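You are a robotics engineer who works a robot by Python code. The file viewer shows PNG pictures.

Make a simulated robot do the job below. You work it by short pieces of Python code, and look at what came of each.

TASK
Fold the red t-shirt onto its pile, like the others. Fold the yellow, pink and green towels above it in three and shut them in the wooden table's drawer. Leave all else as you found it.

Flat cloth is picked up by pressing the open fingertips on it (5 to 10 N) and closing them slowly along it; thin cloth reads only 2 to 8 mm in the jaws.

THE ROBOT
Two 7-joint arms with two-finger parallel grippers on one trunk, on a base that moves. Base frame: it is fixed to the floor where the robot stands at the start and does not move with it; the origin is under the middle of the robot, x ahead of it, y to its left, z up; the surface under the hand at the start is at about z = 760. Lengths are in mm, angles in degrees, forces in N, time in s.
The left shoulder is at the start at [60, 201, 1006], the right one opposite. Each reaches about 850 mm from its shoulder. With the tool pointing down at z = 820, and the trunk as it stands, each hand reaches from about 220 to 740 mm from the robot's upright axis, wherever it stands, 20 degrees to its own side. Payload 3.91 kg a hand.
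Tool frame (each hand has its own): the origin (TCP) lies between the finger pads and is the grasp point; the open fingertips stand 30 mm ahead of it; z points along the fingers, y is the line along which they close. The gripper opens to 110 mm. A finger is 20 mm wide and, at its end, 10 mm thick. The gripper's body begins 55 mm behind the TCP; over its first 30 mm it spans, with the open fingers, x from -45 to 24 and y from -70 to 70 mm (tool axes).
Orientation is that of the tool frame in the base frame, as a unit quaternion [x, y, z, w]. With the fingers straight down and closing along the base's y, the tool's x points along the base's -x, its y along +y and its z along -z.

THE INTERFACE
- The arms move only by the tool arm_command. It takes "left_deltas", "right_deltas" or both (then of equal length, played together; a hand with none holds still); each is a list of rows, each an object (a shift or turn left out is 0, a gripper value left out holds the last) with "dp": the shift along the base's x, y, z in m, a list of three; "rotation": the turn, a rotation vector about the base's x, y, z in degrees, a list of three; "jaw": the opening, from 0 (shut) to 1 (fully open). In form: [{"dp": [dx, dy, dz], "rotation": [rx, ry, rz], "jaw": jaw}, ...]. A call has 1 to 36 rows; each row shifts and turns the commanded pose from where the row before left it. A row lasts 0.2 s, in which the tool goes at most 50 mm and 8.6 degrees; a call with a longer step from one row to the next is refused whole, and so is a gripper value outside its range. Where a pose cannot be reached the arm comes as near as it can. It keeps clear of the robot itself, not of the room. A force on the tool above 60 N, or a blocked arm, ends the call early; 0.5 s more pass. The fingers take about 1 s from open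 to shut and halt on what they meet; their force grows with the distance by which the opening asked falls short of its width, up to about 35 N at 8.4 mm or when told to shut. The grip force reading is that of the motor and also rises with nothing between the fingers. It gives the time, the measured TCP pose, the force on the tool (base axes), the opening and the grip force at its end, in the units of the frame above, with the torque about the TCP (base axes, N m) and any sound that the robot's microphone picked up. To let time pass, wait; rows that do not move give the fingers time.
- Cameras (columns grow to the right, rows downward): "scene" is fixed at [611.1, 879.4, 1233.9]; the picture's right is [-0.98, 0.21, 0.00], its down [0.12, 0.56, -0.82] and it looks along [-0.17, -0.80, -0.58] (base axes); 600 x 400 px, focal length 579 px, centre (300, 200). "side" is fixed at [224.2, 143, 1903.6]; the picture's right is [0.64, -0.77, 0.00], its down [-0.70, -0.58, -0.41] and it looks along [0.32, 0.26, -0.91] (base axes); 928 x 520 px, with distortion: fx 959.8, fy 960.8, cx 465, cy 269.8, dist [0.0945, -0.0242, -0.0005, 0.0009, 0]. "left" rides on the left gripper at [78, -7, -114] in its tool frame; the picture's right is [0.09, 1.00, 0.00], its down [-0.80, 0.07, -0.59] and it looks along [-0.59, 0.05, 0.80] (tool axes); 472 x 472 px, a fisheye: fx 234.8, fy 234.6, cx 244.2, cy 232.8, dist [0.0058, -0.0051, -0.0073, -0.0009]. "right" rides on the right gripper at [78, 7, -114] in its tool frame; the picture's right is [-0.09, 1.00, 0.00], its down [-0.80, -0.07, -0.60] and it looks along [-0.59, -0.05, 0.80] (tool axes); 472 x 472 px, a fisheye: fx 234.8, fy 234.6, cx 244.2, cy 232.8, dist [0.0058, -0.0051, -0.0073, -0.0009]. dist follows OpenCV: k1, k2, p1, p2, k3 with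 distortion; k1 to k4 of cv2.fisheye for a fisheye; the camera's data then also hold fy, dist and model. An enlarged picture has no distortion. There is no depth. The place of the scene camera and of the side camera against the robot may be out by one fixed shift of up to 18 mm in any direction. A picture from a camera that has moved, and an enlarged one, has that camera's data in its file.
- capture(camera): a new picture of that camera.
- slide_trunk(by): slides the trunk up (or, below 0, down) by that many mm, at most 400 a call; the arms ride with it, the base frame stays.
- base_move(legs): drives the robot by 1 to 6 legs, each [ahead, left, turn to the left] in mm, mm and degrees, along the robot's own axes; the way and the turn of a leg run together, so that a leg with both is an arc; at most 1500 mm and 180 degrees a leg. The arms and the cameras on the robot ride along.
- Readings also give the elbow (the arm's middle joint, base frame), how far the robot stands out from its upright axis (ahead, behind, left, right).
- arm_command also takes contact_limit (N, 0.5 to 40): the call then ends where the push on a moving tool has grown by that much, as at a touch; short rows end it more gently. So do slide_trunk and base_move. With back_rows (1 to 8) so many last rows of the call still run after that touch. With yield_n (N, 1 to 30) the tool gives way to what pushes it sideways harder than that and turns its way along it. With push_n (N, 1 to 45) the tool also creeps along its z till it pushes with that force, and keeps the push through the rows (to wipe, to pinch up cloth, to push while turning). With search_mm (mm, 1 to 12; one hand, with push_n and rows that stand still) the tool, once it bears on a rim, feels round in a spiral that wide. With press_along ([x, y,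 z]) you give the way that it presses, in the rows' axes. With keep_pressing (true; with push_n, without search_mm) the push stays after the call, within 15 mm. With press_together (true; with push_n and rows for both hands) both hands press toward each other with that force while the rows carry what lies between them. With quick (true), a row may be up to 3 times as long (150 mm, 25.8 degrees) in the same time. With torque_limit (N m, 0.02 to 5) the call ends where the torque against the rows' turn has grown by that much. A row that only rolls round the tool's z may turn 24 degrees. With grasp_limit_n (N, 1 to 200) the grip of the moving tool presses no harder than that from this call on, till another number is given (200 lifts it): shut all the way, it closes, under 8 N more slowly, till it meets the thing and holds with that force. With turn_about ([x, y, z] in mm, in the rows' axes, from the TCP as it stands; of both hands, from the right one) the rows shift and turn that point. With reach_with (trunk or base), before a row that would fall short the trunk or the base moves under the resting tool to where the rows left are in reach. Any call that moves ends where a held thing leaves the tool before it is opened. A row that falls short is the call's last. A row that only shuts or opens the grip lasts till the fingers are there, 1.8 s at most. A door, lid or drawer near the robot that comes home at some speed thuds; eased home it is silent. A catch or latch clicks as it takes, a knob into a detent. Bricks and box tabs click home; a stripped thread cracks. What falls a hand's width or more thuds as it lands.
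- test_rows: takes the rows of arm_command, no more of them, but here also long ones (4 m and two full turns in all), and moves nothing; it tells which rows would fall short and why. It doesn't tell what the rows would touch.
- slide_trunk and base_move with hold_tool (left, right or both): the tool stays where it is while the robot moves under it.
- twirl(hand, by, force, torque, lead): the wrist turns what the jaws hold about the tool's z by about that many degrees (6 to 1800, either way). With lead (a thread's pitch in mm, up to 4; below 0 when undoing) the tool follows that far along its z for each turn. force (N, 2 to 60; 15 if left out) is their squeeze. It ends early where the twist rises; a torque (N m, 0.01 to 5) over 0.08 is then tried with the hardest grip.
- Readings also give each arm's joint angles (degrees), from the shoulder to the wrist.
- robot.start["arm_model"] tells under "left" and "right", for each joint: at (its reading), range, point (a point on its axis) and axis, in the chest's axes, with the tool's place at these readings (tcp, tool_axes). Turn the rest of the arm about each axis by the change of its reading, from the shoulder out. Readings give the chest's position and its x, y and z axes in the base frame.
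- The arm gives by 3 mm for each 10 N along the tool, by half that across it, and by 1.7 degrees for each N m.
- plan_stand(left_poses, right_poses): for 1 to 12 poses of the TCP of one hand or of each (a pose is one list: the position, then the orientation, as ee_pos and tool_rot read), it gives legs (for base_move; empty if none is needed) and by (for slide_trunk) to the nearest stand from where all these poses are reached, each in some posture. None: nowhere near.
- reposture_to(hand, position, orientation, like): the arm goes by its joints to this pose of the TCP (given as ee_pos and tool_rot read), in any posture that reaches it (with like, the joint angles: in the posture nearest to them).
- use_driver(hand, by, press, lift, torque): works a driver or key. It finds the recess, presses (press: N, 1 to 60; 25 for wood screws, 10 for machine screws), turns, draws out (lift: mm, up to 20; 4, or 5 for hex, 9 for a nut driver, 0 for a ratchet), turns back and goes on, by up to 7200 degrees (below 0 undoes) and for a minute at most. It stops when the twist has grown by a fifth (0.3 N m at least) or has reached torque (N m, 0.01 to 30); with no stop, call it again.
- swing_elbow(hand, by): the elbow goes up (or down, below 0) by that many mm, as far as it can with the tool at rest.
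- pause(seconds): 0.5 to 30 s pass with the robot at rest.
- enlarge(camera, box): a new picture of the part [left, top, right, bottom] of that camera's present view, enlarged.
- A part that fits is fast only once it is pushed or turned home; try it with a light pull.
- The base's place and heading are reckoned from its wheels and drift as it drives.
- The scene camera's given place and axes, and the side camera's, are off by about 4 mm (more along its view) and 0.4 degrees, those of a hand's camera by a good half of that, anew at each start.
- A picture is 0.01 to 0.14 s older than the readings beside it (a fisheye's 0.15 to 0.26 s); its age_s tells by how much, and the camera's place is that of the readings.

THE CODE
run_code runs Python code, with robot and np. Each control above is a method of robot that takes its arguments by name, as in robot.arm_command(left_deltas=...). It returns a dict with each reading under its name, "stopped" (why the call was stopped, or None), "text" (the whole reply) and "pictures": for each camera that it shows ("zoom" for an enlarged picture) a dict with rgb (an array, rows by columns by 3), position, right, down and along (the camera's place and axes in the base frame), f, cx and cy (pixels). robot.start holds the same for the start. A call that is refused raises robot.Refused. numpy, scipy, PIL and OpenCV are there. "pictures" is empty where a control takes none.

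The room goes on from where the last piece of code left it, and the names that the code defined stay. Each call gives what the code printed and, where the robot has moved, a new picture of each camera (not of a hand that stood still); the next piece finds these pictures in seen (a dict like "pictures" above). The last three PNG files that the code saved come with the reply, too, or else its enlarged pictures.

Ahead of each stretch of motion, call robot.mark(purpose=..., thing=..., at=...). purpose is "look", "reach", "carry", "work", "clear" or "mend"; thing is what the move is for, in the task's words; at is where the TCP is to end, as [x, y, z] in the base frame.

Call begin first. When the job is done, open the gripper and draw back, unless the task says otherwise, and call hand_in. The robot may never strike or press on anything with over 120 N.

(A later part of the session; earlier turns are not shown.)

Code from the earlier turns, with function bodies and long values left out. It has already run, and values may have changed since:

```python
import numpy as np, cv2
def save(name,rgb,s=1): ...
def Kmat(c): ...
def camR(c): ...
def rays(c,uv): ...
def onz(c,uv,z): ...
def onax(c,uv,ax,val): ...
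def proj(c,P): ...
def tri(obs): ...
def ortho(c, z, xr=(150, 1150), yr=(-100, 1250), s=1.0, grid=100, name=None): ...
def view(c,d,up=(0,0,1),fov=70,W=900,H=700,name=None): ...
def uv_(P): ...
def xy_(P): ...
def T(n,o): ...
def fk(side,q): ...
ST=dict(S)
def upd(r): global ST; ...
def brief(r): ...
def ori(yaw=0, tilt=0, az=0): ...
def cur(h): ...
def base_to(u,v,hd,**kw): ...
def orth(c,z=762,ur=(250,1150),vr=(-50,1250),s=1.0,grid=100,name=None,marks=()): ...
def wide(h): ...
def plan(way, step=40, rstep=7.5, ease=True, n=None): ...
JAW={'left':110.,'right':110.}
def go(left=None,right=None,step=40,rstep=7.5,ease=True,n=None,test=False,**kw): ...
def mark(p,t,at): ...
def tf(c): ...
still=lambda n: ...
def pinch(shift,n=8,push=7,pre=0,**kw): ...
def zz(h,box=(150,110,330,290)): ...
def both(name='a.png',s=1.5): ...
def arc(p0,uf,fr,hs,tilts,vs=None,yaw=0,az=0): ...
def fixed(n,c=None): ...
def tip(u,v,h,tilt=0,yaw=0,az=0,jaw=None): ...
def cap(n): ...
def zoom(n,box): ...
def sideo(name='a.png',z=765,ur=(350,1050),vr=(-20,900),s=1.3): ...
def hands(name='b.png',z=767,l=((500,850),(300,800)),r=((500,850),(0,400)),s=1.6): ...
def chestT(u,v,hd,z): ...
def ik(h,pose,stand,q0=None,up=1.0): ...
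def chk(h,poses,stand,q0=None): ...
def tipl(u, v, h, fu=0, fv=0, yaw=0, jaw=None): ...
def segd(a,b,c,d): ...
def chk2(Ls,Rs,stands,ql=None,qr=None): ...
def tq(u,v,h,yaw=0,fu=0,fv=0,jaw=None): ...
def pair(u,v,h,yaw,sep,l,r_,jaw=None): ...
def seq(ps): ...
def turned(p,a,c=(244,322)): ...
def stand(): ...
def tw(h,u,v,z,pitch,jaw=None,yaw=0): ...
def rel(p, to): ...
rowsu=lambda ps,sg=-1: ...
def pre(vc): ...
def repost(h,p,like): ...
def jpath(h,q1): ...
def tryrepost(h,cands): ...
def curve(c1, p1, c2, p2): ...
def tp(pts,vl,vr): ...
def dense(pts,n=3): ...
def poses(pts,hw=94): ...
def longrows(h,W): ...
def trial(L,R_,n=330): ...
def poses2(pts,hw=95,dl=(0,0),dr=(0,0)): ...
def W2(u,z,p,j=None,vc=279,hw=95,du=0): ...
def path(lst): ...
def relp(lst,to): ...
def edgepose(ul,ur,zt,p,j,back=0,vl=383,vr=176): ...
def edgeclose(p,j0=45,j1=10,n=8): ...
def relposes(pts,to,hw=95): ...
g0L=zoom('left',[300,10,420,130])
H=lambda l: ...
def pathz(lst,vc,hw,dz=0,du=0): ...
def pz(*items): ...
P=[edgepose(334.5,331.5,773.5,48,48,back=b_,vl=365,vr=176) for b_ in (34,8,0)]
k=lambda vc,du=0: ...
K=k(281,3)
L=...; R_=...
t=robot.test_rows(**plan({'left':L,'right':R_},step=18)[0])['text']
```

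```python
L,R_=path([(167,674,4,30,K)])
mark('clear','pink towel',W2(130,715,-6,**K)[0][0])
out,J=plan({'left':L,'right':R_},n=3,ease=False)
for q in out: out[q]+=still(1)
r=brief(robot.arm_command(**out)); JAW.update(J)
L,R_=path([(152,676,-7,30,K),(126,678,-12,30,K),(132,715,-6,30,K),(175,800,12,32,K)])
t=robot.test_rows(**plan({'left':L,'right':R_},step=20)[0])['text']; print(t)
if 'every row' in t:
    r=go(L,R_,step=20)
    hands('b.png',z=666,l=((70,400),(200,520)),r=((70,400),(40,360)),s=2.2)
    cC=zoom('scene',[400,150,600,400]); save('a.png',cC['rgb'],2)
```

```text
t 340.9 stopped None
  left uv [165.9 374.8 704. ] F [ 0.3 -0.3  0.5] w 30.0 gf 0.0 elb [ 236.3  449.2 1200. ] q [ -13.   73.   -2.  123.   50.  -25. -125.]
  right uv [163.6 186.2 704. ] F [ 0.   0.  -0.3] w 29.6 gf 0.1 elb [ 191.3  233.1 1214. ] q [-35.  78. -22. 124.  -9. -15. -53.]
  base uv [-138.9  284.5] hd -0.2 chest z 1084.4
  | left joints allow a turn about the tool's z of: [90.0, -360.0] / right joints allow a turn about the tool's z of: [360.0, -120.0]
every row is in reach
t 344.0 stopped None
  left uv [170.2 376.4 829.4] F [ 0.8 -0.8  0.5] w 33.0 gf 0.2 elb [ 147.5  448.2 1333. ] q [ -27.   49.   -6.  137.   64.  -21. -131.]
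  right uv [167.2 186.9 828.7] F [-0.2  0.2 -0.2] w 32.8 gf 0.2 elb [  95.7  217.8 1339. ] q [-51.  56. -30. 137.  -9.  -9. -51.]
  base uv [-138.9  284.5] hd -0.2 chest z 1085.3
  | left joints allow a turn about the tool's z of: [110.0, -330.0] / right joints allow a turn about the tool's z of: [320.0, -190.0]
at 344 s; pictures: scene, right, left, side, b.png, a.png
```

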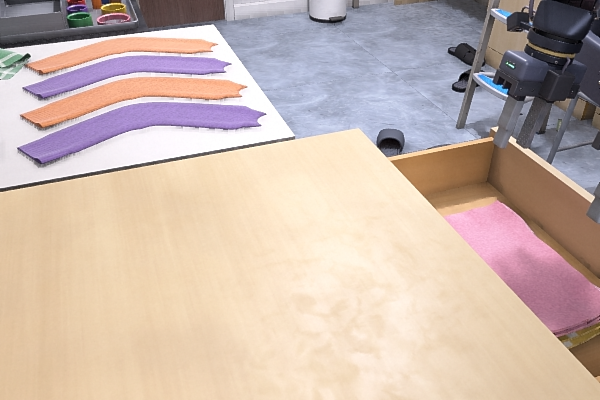

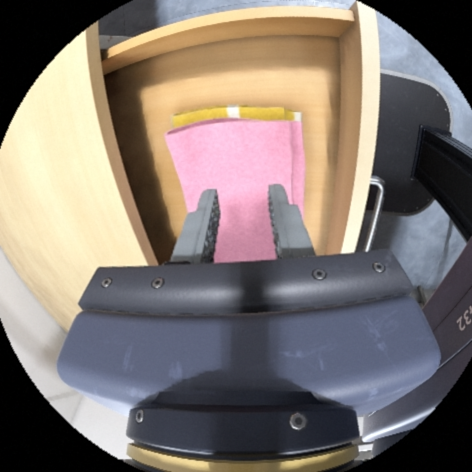

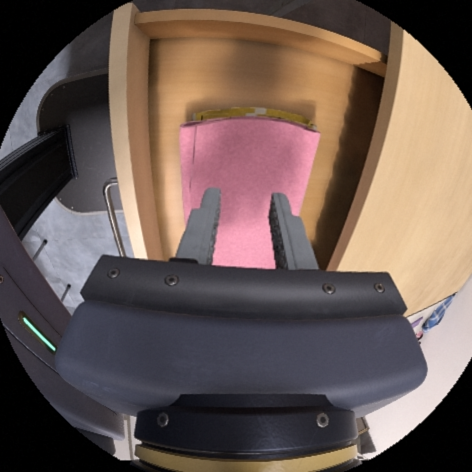

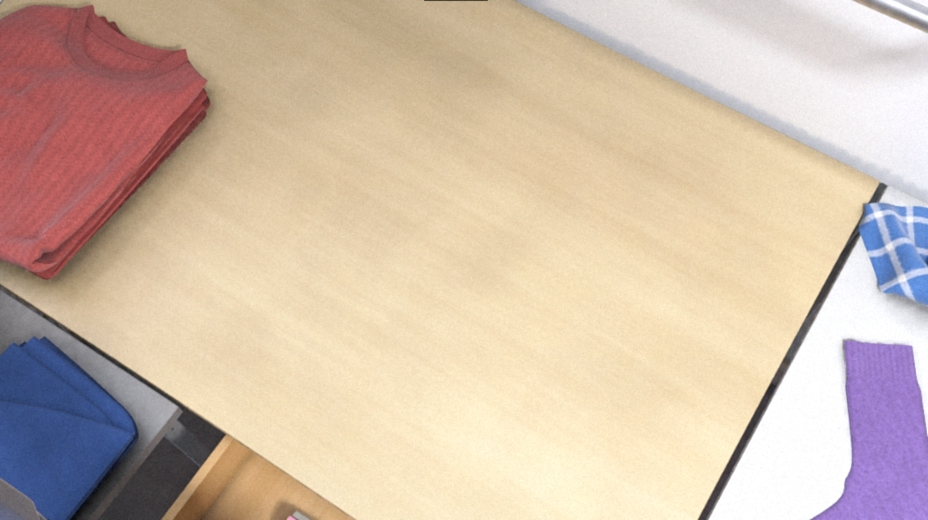

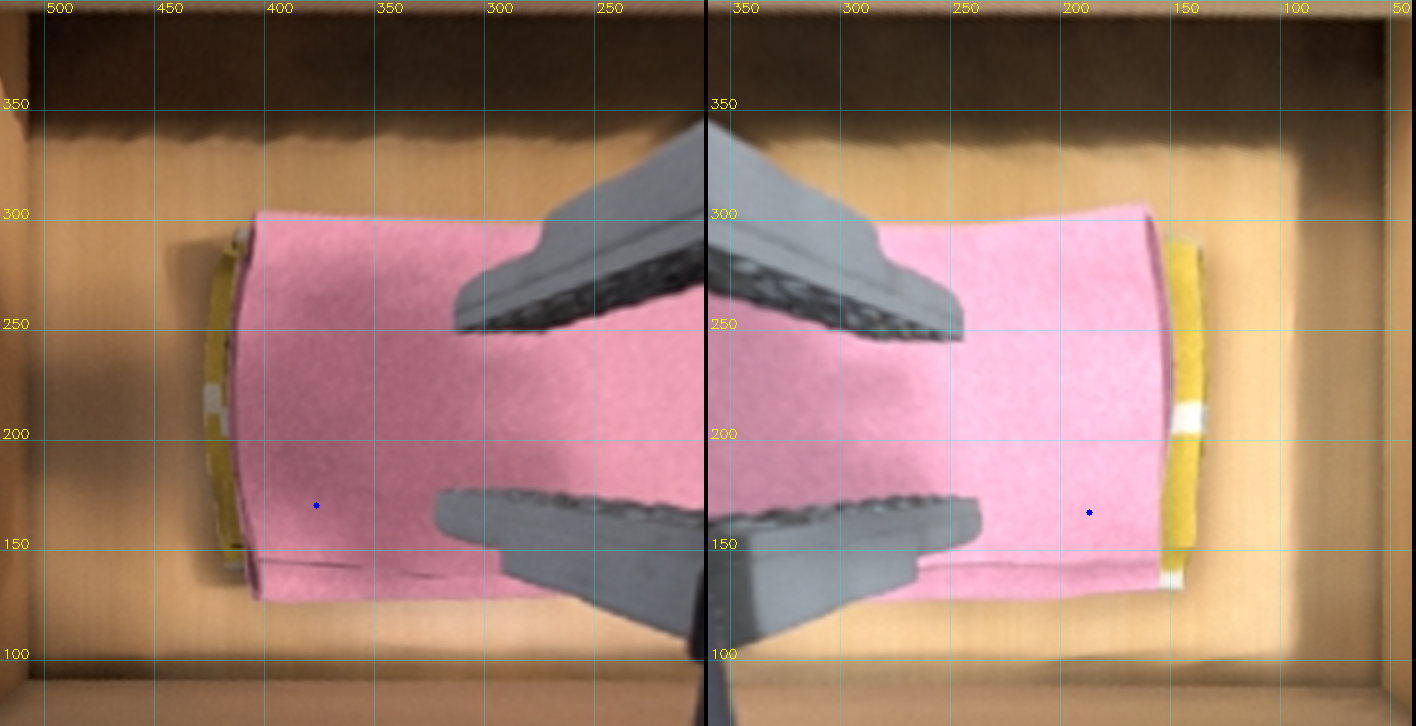

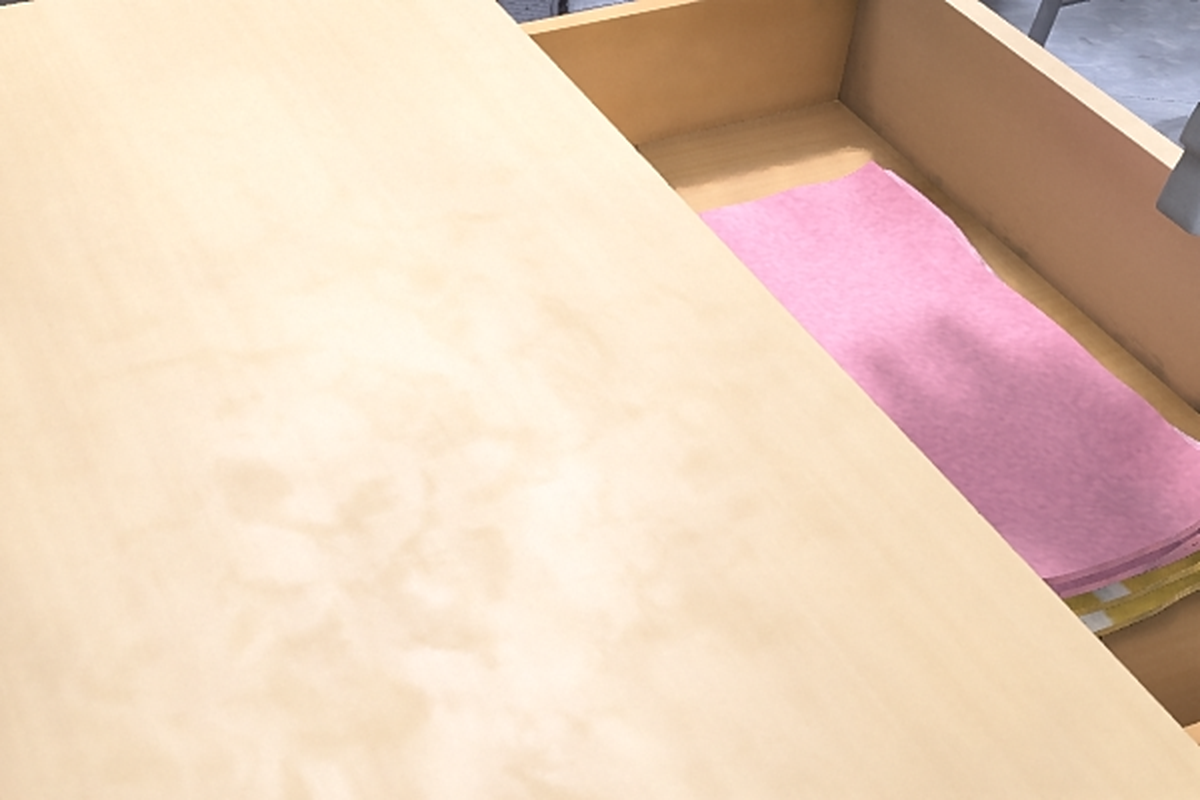

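```python
save('a.png',g0L['rgb'],2)
for to in [(40,380,0),(0,380,0),(60,380,0),(0,370,12)]:
    s1=[(450,450,900,45),(705,595,1015,94),(768,595,1060,130),(790,595,1125,130),(742,595,1195,102,5,25),(710,590,1275,70,5,30),(605,560,1380,62,0,15),(470,520,1435,62)]
    s2=[(450,450,900,45),(705,595,1015,94),(768,595,1060,130),(790,595,1125,130),(742,595,1195,102,0,15),(710,590,1275,72,0,15),(605,560,1380,64,0,8),(470,520,1435,64)]
    for s_ in (s1,s2):
        A=relposes(s_,to,90); B=relposes([(645,281,1250,51),(445,281,1042,28),(302,279,903,2),(433,279,779,-43),(618,279,766,-4)],(-45,285,0),90)
        try: print(to,trial(A[0]+B[0],A[1]+B[1],400))
        except Exception as e: print(to,'refused',str(e)[:150]); print(trial(A[0],A[1],400))
```

```text
(40, 380, 0) left hand: row 2 (row 2: the arm would meet the other arm; short by 151.0 mm and 25.0 degrees; other posture ok)
(40, 380, 0) left hand: row 2 (row 2: the arm would meet the other arm; short by 151.0 mm and 25.0 degrees; other posture ok)
(0, 380, 0) left hand: row 2 (row 2: the arm would meet the other arm; short by 141.0 mm and 23.0 degrees; other posture ok)
(0, 380, 0) left hand: row 2 (row 2: the arm would meet the other arm; short by 141.0 mm and 23.0 degrees; other posture ok)
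(60, 380, 0) left hand: row 2 (row 2: the arm would meet the other arm; short by 151.0 mm and 25.0 degrees; other posture ok)
(60, 380, 0) left hand: row 2 (row 2: the arm would meet the other arm; short by 151.0 mm and 25.0 degrees; other posture ok)
(0, 370, 12) left hand: row 2 (row 2: the arm would meet the other arm; short by 109.0 mm and 18.0 degrees; other posture ok)
(0, 370, 12) left hand: row 2 (row 2: the arm would meet the other arm; short by 109.0 mm and 18.0 degrees; other posture ok)
at 344 s; pictures: scene, side, a.png
```

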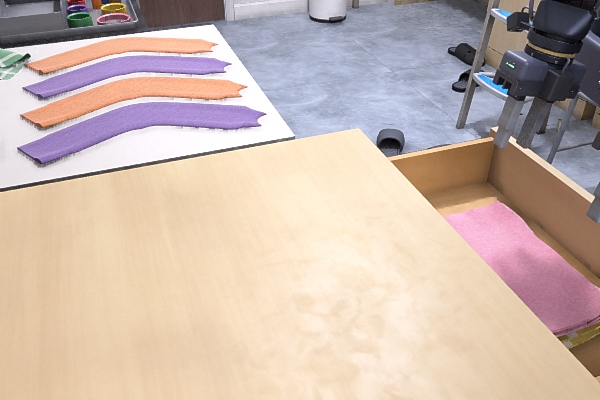

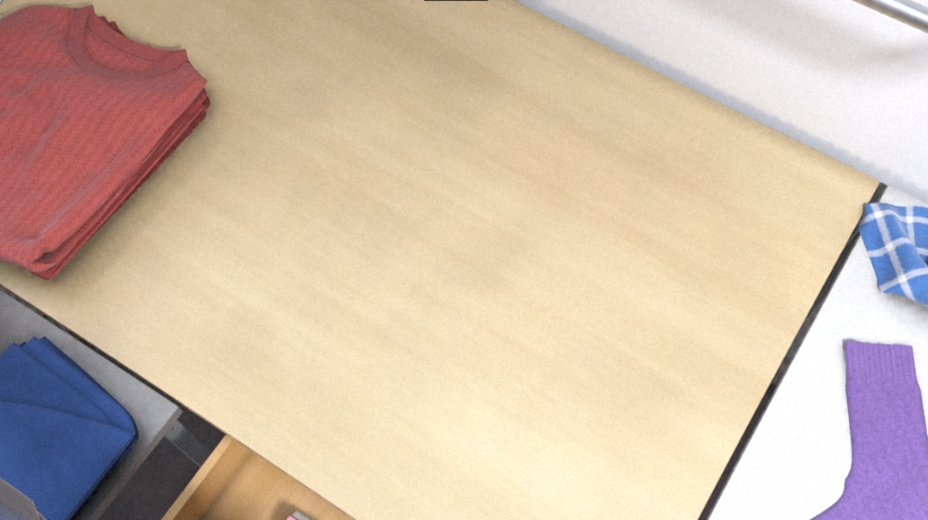

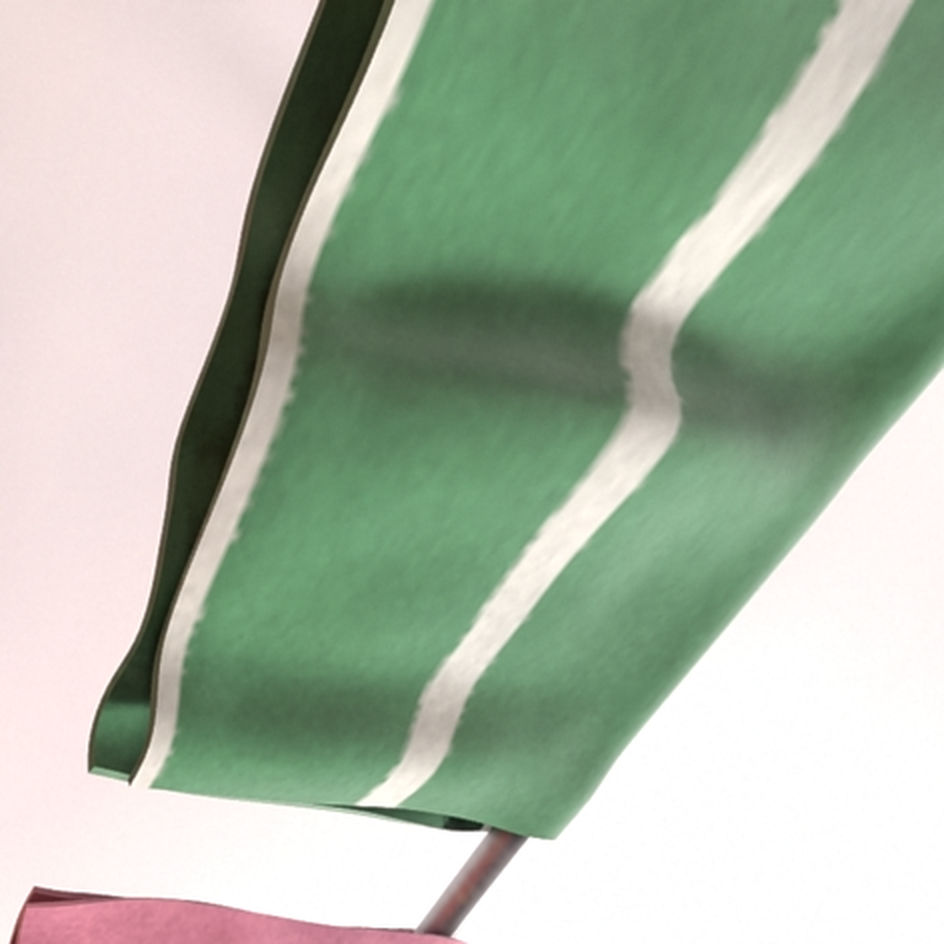

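```python
tail=[(768,595,1060,130),(790,595,1125,130),(742,595,1195,102,0,15),(710,590,1275,72,0,15),(605,560,1380,64,0,8),(470,520,1435,64)]
B=relposes([(645,281,1250,51),(445,281,1042,28),(302,279,903,2),(433,279,779,-43),(618,279,766,-4)],(-45,285,0),90)
for to in [(40,380,0),(0,375,10)]:
  for name,head in {
    'sym':[(520,380,900,45),(720,400,1000,80),(705,595,1015,94)],
    'lowpitch':[(600,480,930,25),(690,595,980,50),(705,595,1015,94)],
    'yaw':[(520,450,900,45,0,20),(690,580,990,75,10,25),(705,595,1015,94)],
    'yaw2':[(520,450,900,40,-20,25),(690,580,990,75,-10,25),(705,595,1015,94)],
    }.items():
        A=relposes(head+tail,to,90)
        try: print(to,name,trial(A[0]+B[0],A[1]+B[1],300))
        except Exception as e: print(to,name,'short:',trial(A[0],A[1],300))
```

```text
(40, 380, 0) sym left hand: row 3 (row 3: the arm would meet the other arm; short by 38.0 mm and 3.0 degrees; other posture ok)
(40, 380, 0) lowpitch right hand: row 9, 10 (row 9: the arm would meet the robot's body; short by 115.0 mm and 6.0 degrees; other posture ok)
(40, 380, 0) yaw every row is in reach
(40, 380, 0) yaw2 every row is in reach
(0, 375, 10) sym every row is in reach
(0, 375, 10) lowpitch every row is in reach
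(0, 375, 10) yaw every row is in reach
(0, 375, 10) yaw2 every row is in reach
at 344 s; pictures: scene, side
```

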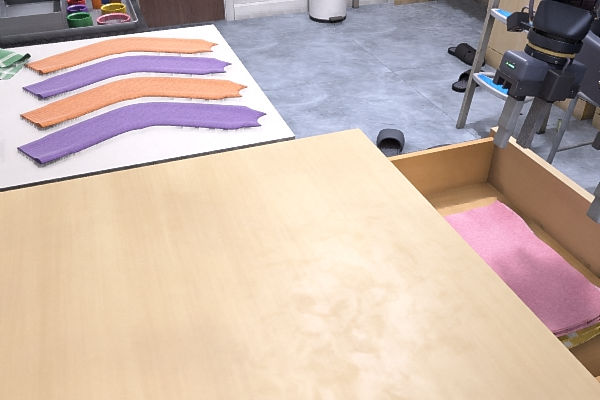

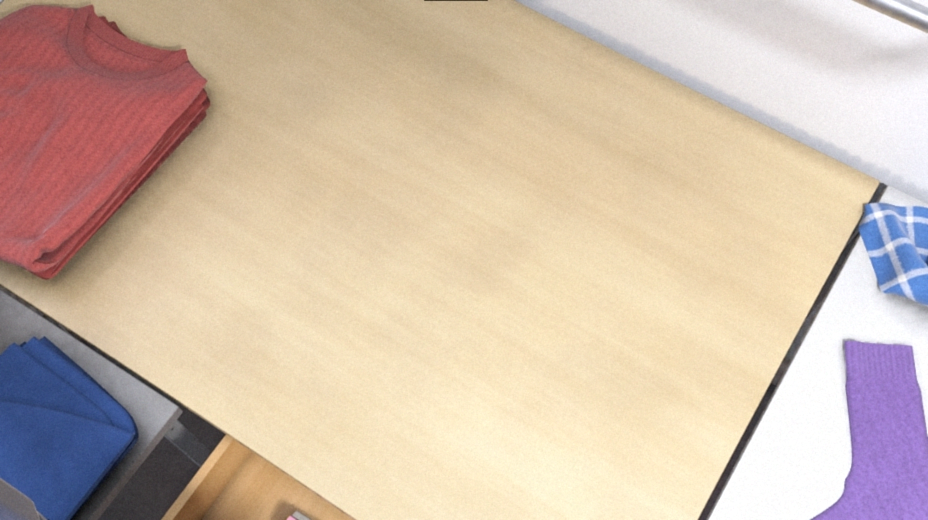

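```python
s=tf(seen['side'])
for z in (760,790,820): print(z,onz(s,[(137,437),(45,337),(60,519),(182,408),(100,519)],z).round(0).tolist())
zs=zoom('side',[0,300,260,520]); save('a.png',zs['rgb'],1.3)
print(robot.pause.__doc__ if False else '', {k_:v for k_,v in ST.items() if 'stands' in k_ or 'trunk' in k_})
for to in [(0,360,10),(-10,360,12)]:
    A=relposes([(520,450,900,42,-10,15),(700,585,1005,85,0,8),(705,595,1015,94)]+tail,to,90)
    print(to,trial(A[0]+B[0],A[1]+B[1],300))
    A=relposes([(520,450,900,42,-10,15),(705,595,1015,94)]+tail,to,90)
    print(to,trial(A[0]+B[0],A[1]+B[1],300))
```

```text
760 [[276.0, 604.0, 760.0], [312.0, 784.0, 760.0], [157.0, 615.0, 760.0], [332.0, 583.0, 760.0], [181.0, 576.0, 760.0]]
790 [[275.0, 592.0, 790.0], [310.0, 766.0, 790.0], [159.0, 601.0, 790.0], [329.0, 570.0, 790.0], [182.0, 564.0, 790.0]]
820 [[274.0, 579.0, 820.0], [308.0, 748.0, 820.0], [161.0, 588.0, 820.0], [327.0, 558.0, 820.0], [184.0, 552.0, 820.0]]
 {'trunk travel left (down, up)': [-529.0, 61.0], 'stands out': [370.0, 290.0, 300.0, 300.0]}
(0, 360, 10) every row is in reach
(0, 360, 10) left hand: row 2 (row 2: the arm would meet the other arm; short by 25.0 mm and 5.0 degrees; other posture ok)
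(-10, 360, 12) every row is in reach
(-10, 360, 12) every row is in reach
at 344 s; pictures: scene, side, a.png
```

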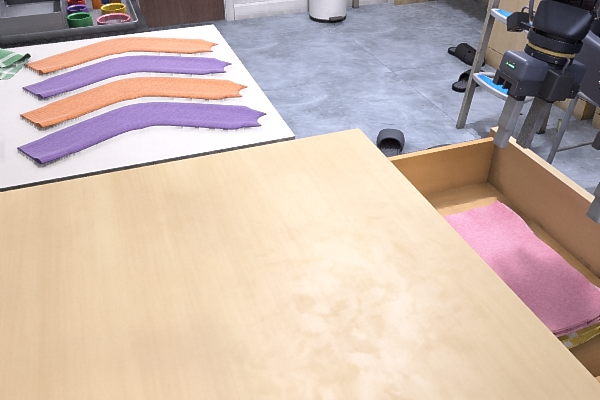

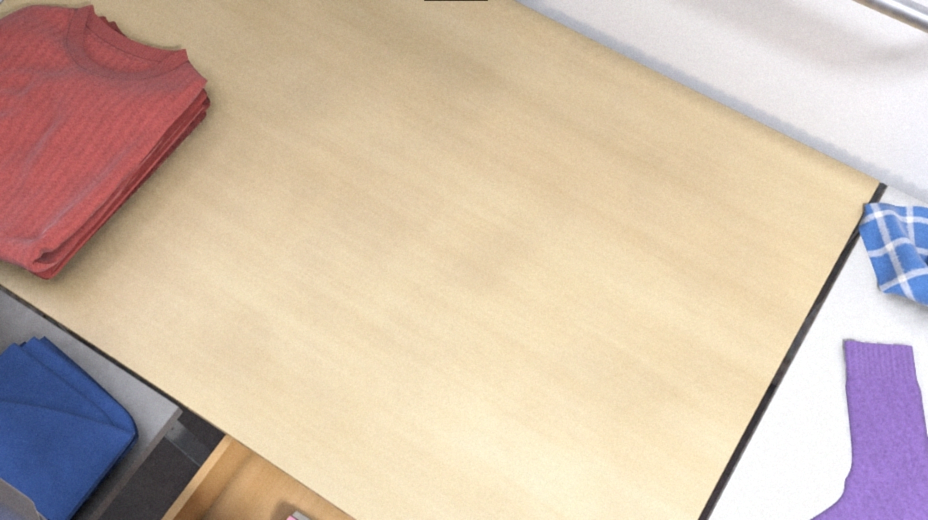

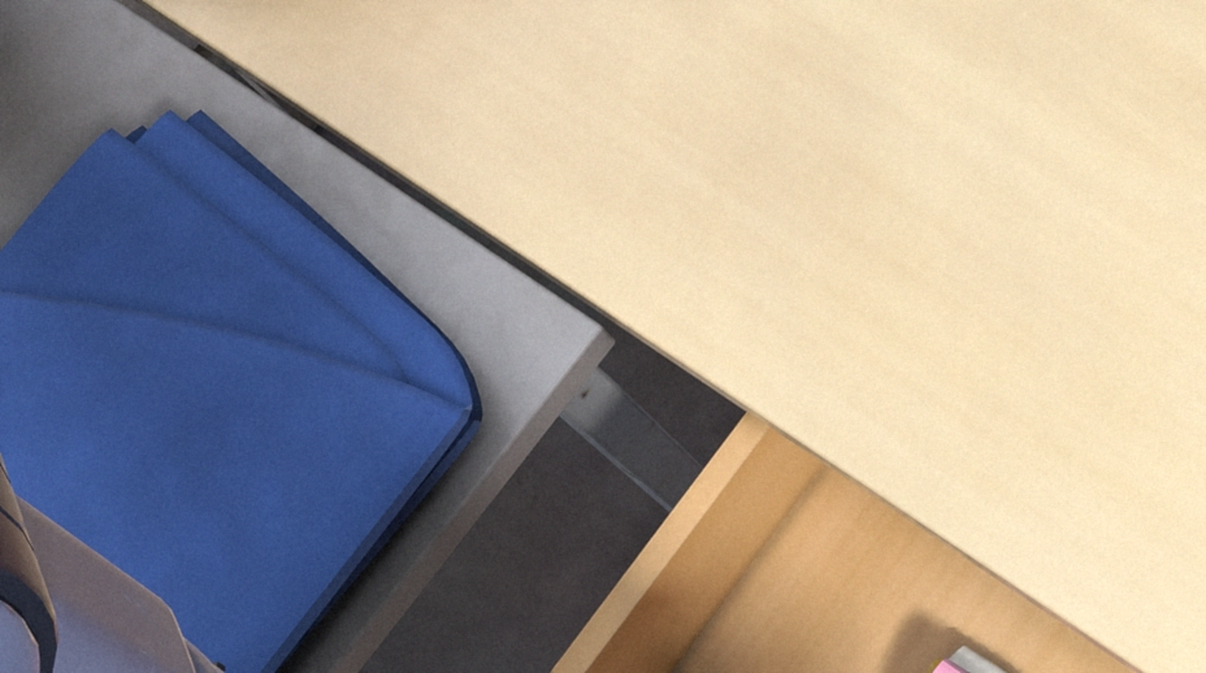

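```python
to=(-10,360,12)
L,R_=relposes([(520,450,905,42,-10,15),(700,595,1012,94)],to,90)
t=robot.test_rows(**plan({'left':L,'right':R_},step=46)[0])['text']; print(t)
if 'every row' not in t:
    L,R_=relposes([(520,450,905,42,-10,15),(690,580,1000,82,0,10),(700,595,1012,94)],to,90)
    t=robot.test_rows(**plan({'left':L,'right':R_},step=46)[0])['text']; print(t)
if 'every row' in t:
    mark('reach','green towel',poses([(700,595,1012,94)],90)[0][0][0])
    r=go(L,R_,step=46)
    r=base_to(*to)
    cL=cap('left'); cR=cap('right'); save('a.png',np.hstack([cL['rgb'],cR['rgb']]),1.8)
```

```text
every row is in reach
t 348.4 stopped None
  left uv [ 595.3  458.3 1009.7] F [ 1.5 -1.  -0.4] w 33.0 gf 0.0 elb [ 194.6  656.  1180. ] q [  25.   64.   31.   85.  -28.  -47. -119.]
  right uv [ 556.1  282.2 1010.9] F [0.  0.1 0.2] w 32.8 gf 0.1 elb [  51.4  388.6 1039. ] q [-64. 116. -92.  78.  96. -12. -90.]
  base uv [-138.9  284.5] hd -0.2 chest z 1084.8
  | left joints allow a turn about the tool's z of: [110.0, -360.0] / right joints allow a turn about the tool's z of: [270.0, -80.0]
leg [136.2  62.   12.2]
t 350.1 stopped None
  left uv [ 669.   683.3 1009.5] F [ 1.8 -0.8 -0.6] w 33.0 gf 0.1 elb [ 235.8  792.9 1180. ] q [  25.   64.   31.   85.  -28.  -47. -119.]
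  right uv [ 668.6  502.7 1010.5] F [0.4 0.1 0.1] w 32.8 gf 0.1 elb [ 152.1  501.  1039. ] q [-64. 116. -93.  78.  96. -12. -89.]
  base uv [-12.9 353.3] hd 11.9 chest z 1084.7
at 350 s; pictures: scene, right, left, side, a.png
```

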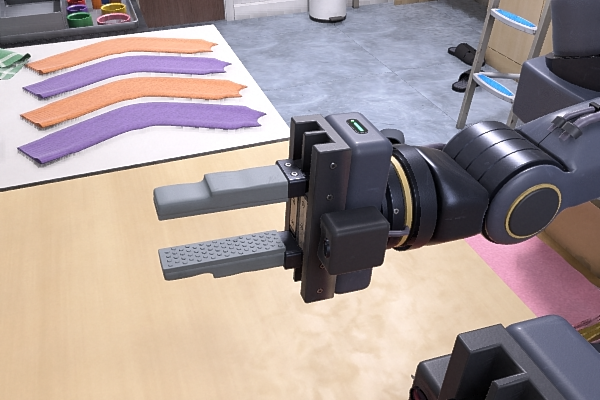

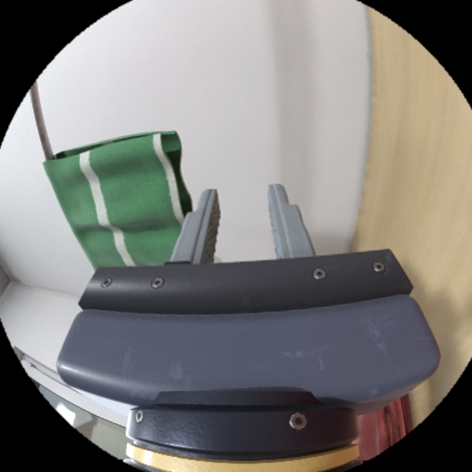

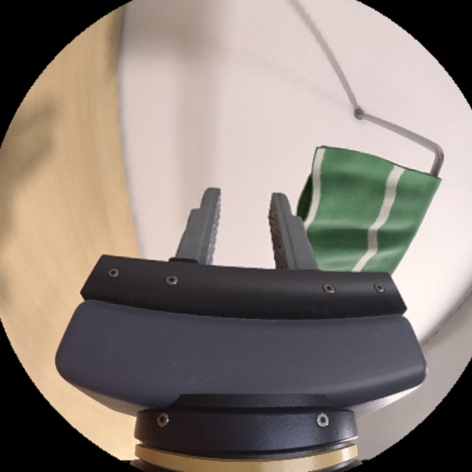

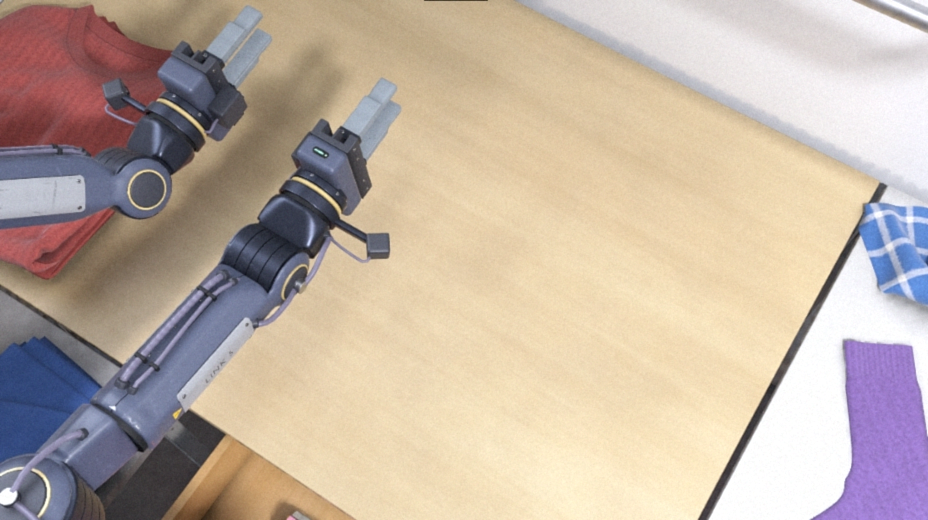

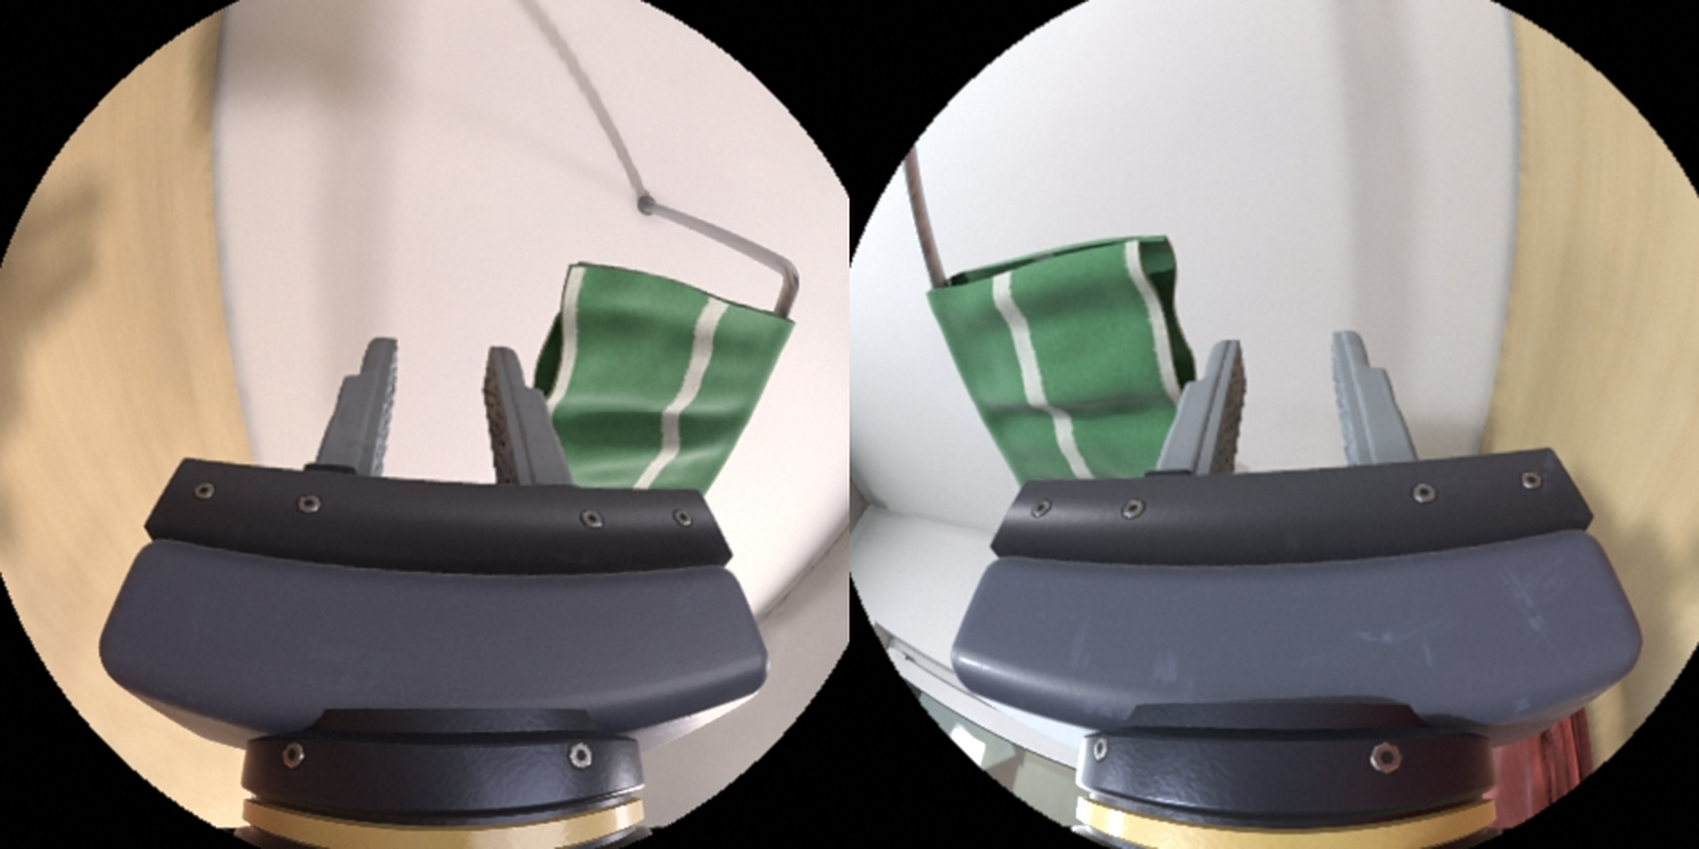

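```python
g0L=zoom('left',[270,130,365,225]); g0R=zoom('right',[125,118,220,213])
save('a.png',g0L['rgb'],2); save('b.png',g0R['rgb'],2)
a,b=tf(cL),tf(cR)
print(onax(a,[(569/1.8,266/1.8)],0,788),onax(b,[((1139-849.6)/1.8,241/1.8)],0,788))
A=poses(tail,90); B=relposes([(645,281,1250,51),(445,281,1042,28),(302,279,903,2),(433,279,779,-43),(618,279,766,-4)],(-45,285,0),90)
print(trial(A[0]+B[0],A[1]+B[1],400))
```

```text
[[ 788.   702.9 1092.9]] [[ 788.   465.1 1104.4]]
every row is in reach
at 350 s; pictures: scene, side, a.png, b.png
```

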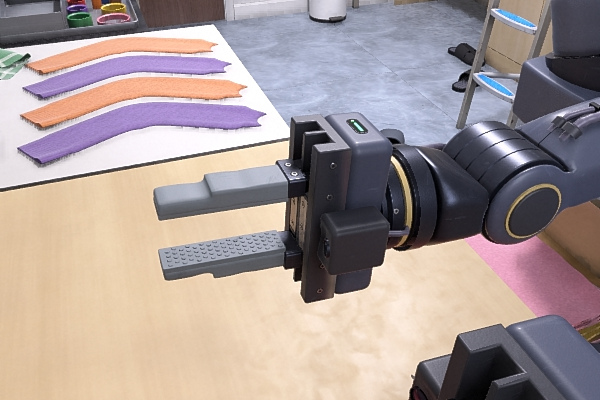

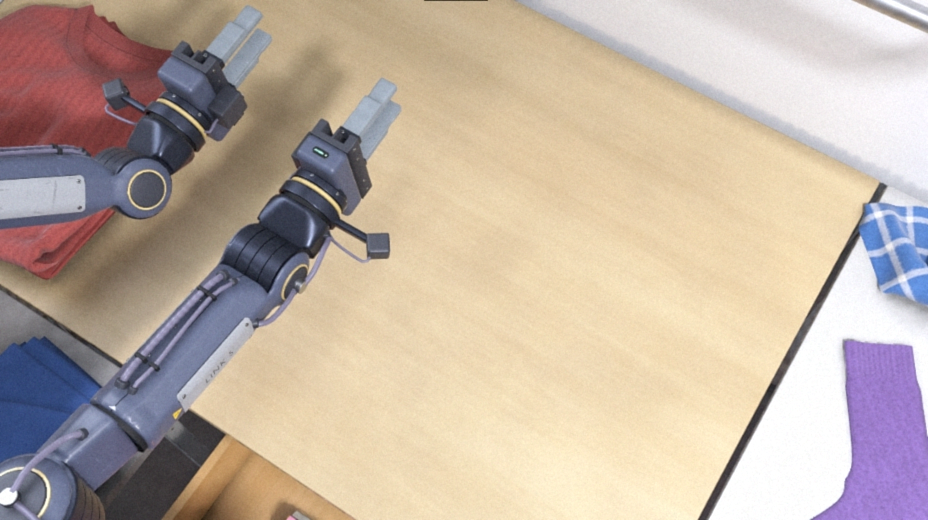

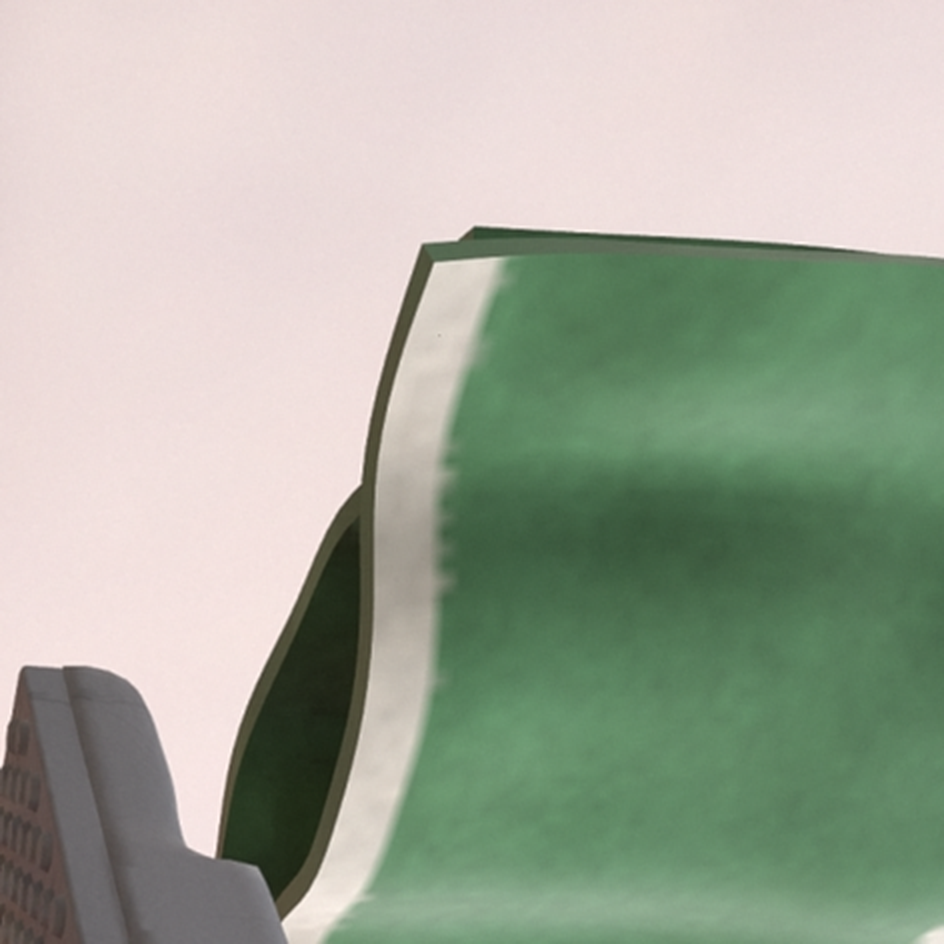

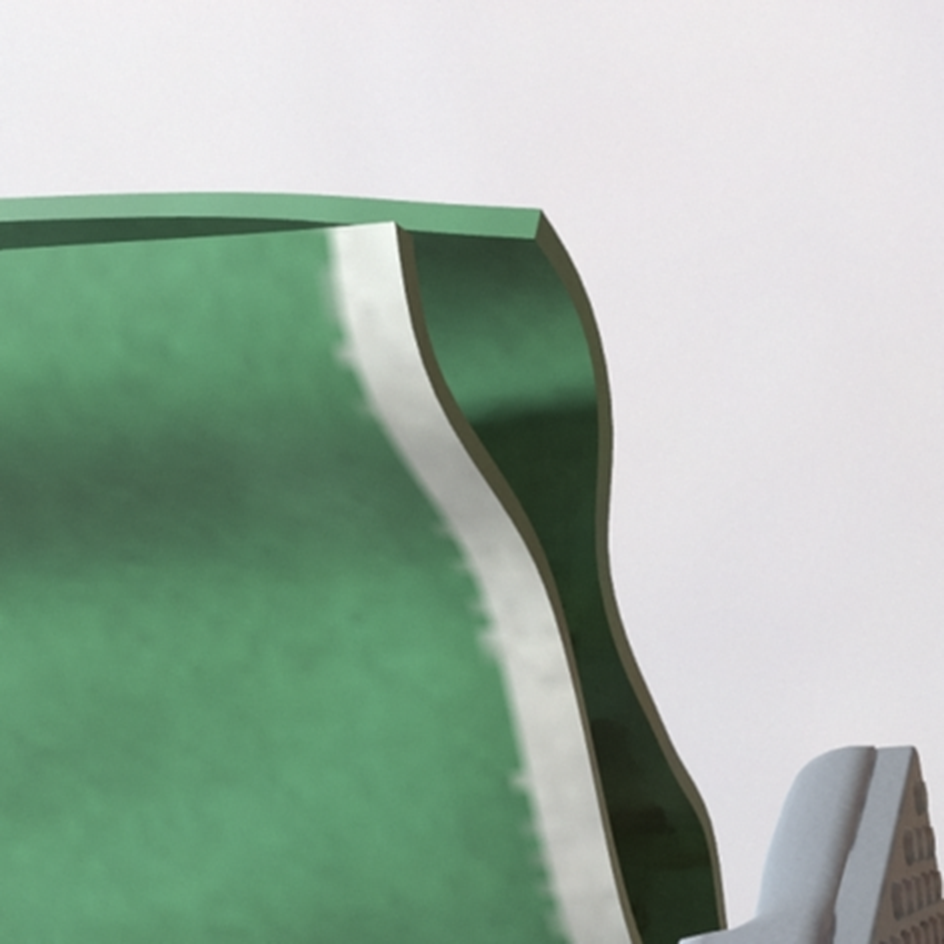

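```python
l=tw('left',766,670,1060,132,32); r_=tw('right',766,496,1062,132,32)
print(trial([l,tw('left',792,670,1125,132)],[r_,tw('right',795,494,1130,132)]))
t=robot.test_rows(**plan({'left':[l],'right':[r_]})[0])['text']; print(t)
if 'every row' in t:
    mark('reach','green towel',l[0])
    r=go([l],[r_])
    g1L=zoom('left',[200,110,320,230]); g1R=zoom('right',[170,110,290,230])
    save('a.png',g1L['rgb'],2); save('b.png',g1R['rgb'],2)
```

```text
every row is in reach
every row is in reach
t 352.0 stopped None
  left uv [ 743.8  669.8 1040.2] F [ 0.7  0.3 -1.3] w 33.0 gf 0.1 elb [ 311.   700.9 1044. ] q [ 13.  93.  33.  34. -56. -69. -96.]
  right uv [ 744.2  495.1 1042.2] F [0.1 0.1 0.2] w 32.8 gf 0.0 elb [ 310.2  418.9 1025. ] q [ -31.  111.  -82.   34.   86.  -66. -105.]
  base uv [-12.8 353.3] hd 11.9 chest z 1084.9
  | left joints allow a turn about the tool's z of: [80.0, -270.0] / right joints allow a turn about the tool's z of: [280.0, -60.0]
at 352 s; pictures: scene, right, left, side, a.png, b.png
```

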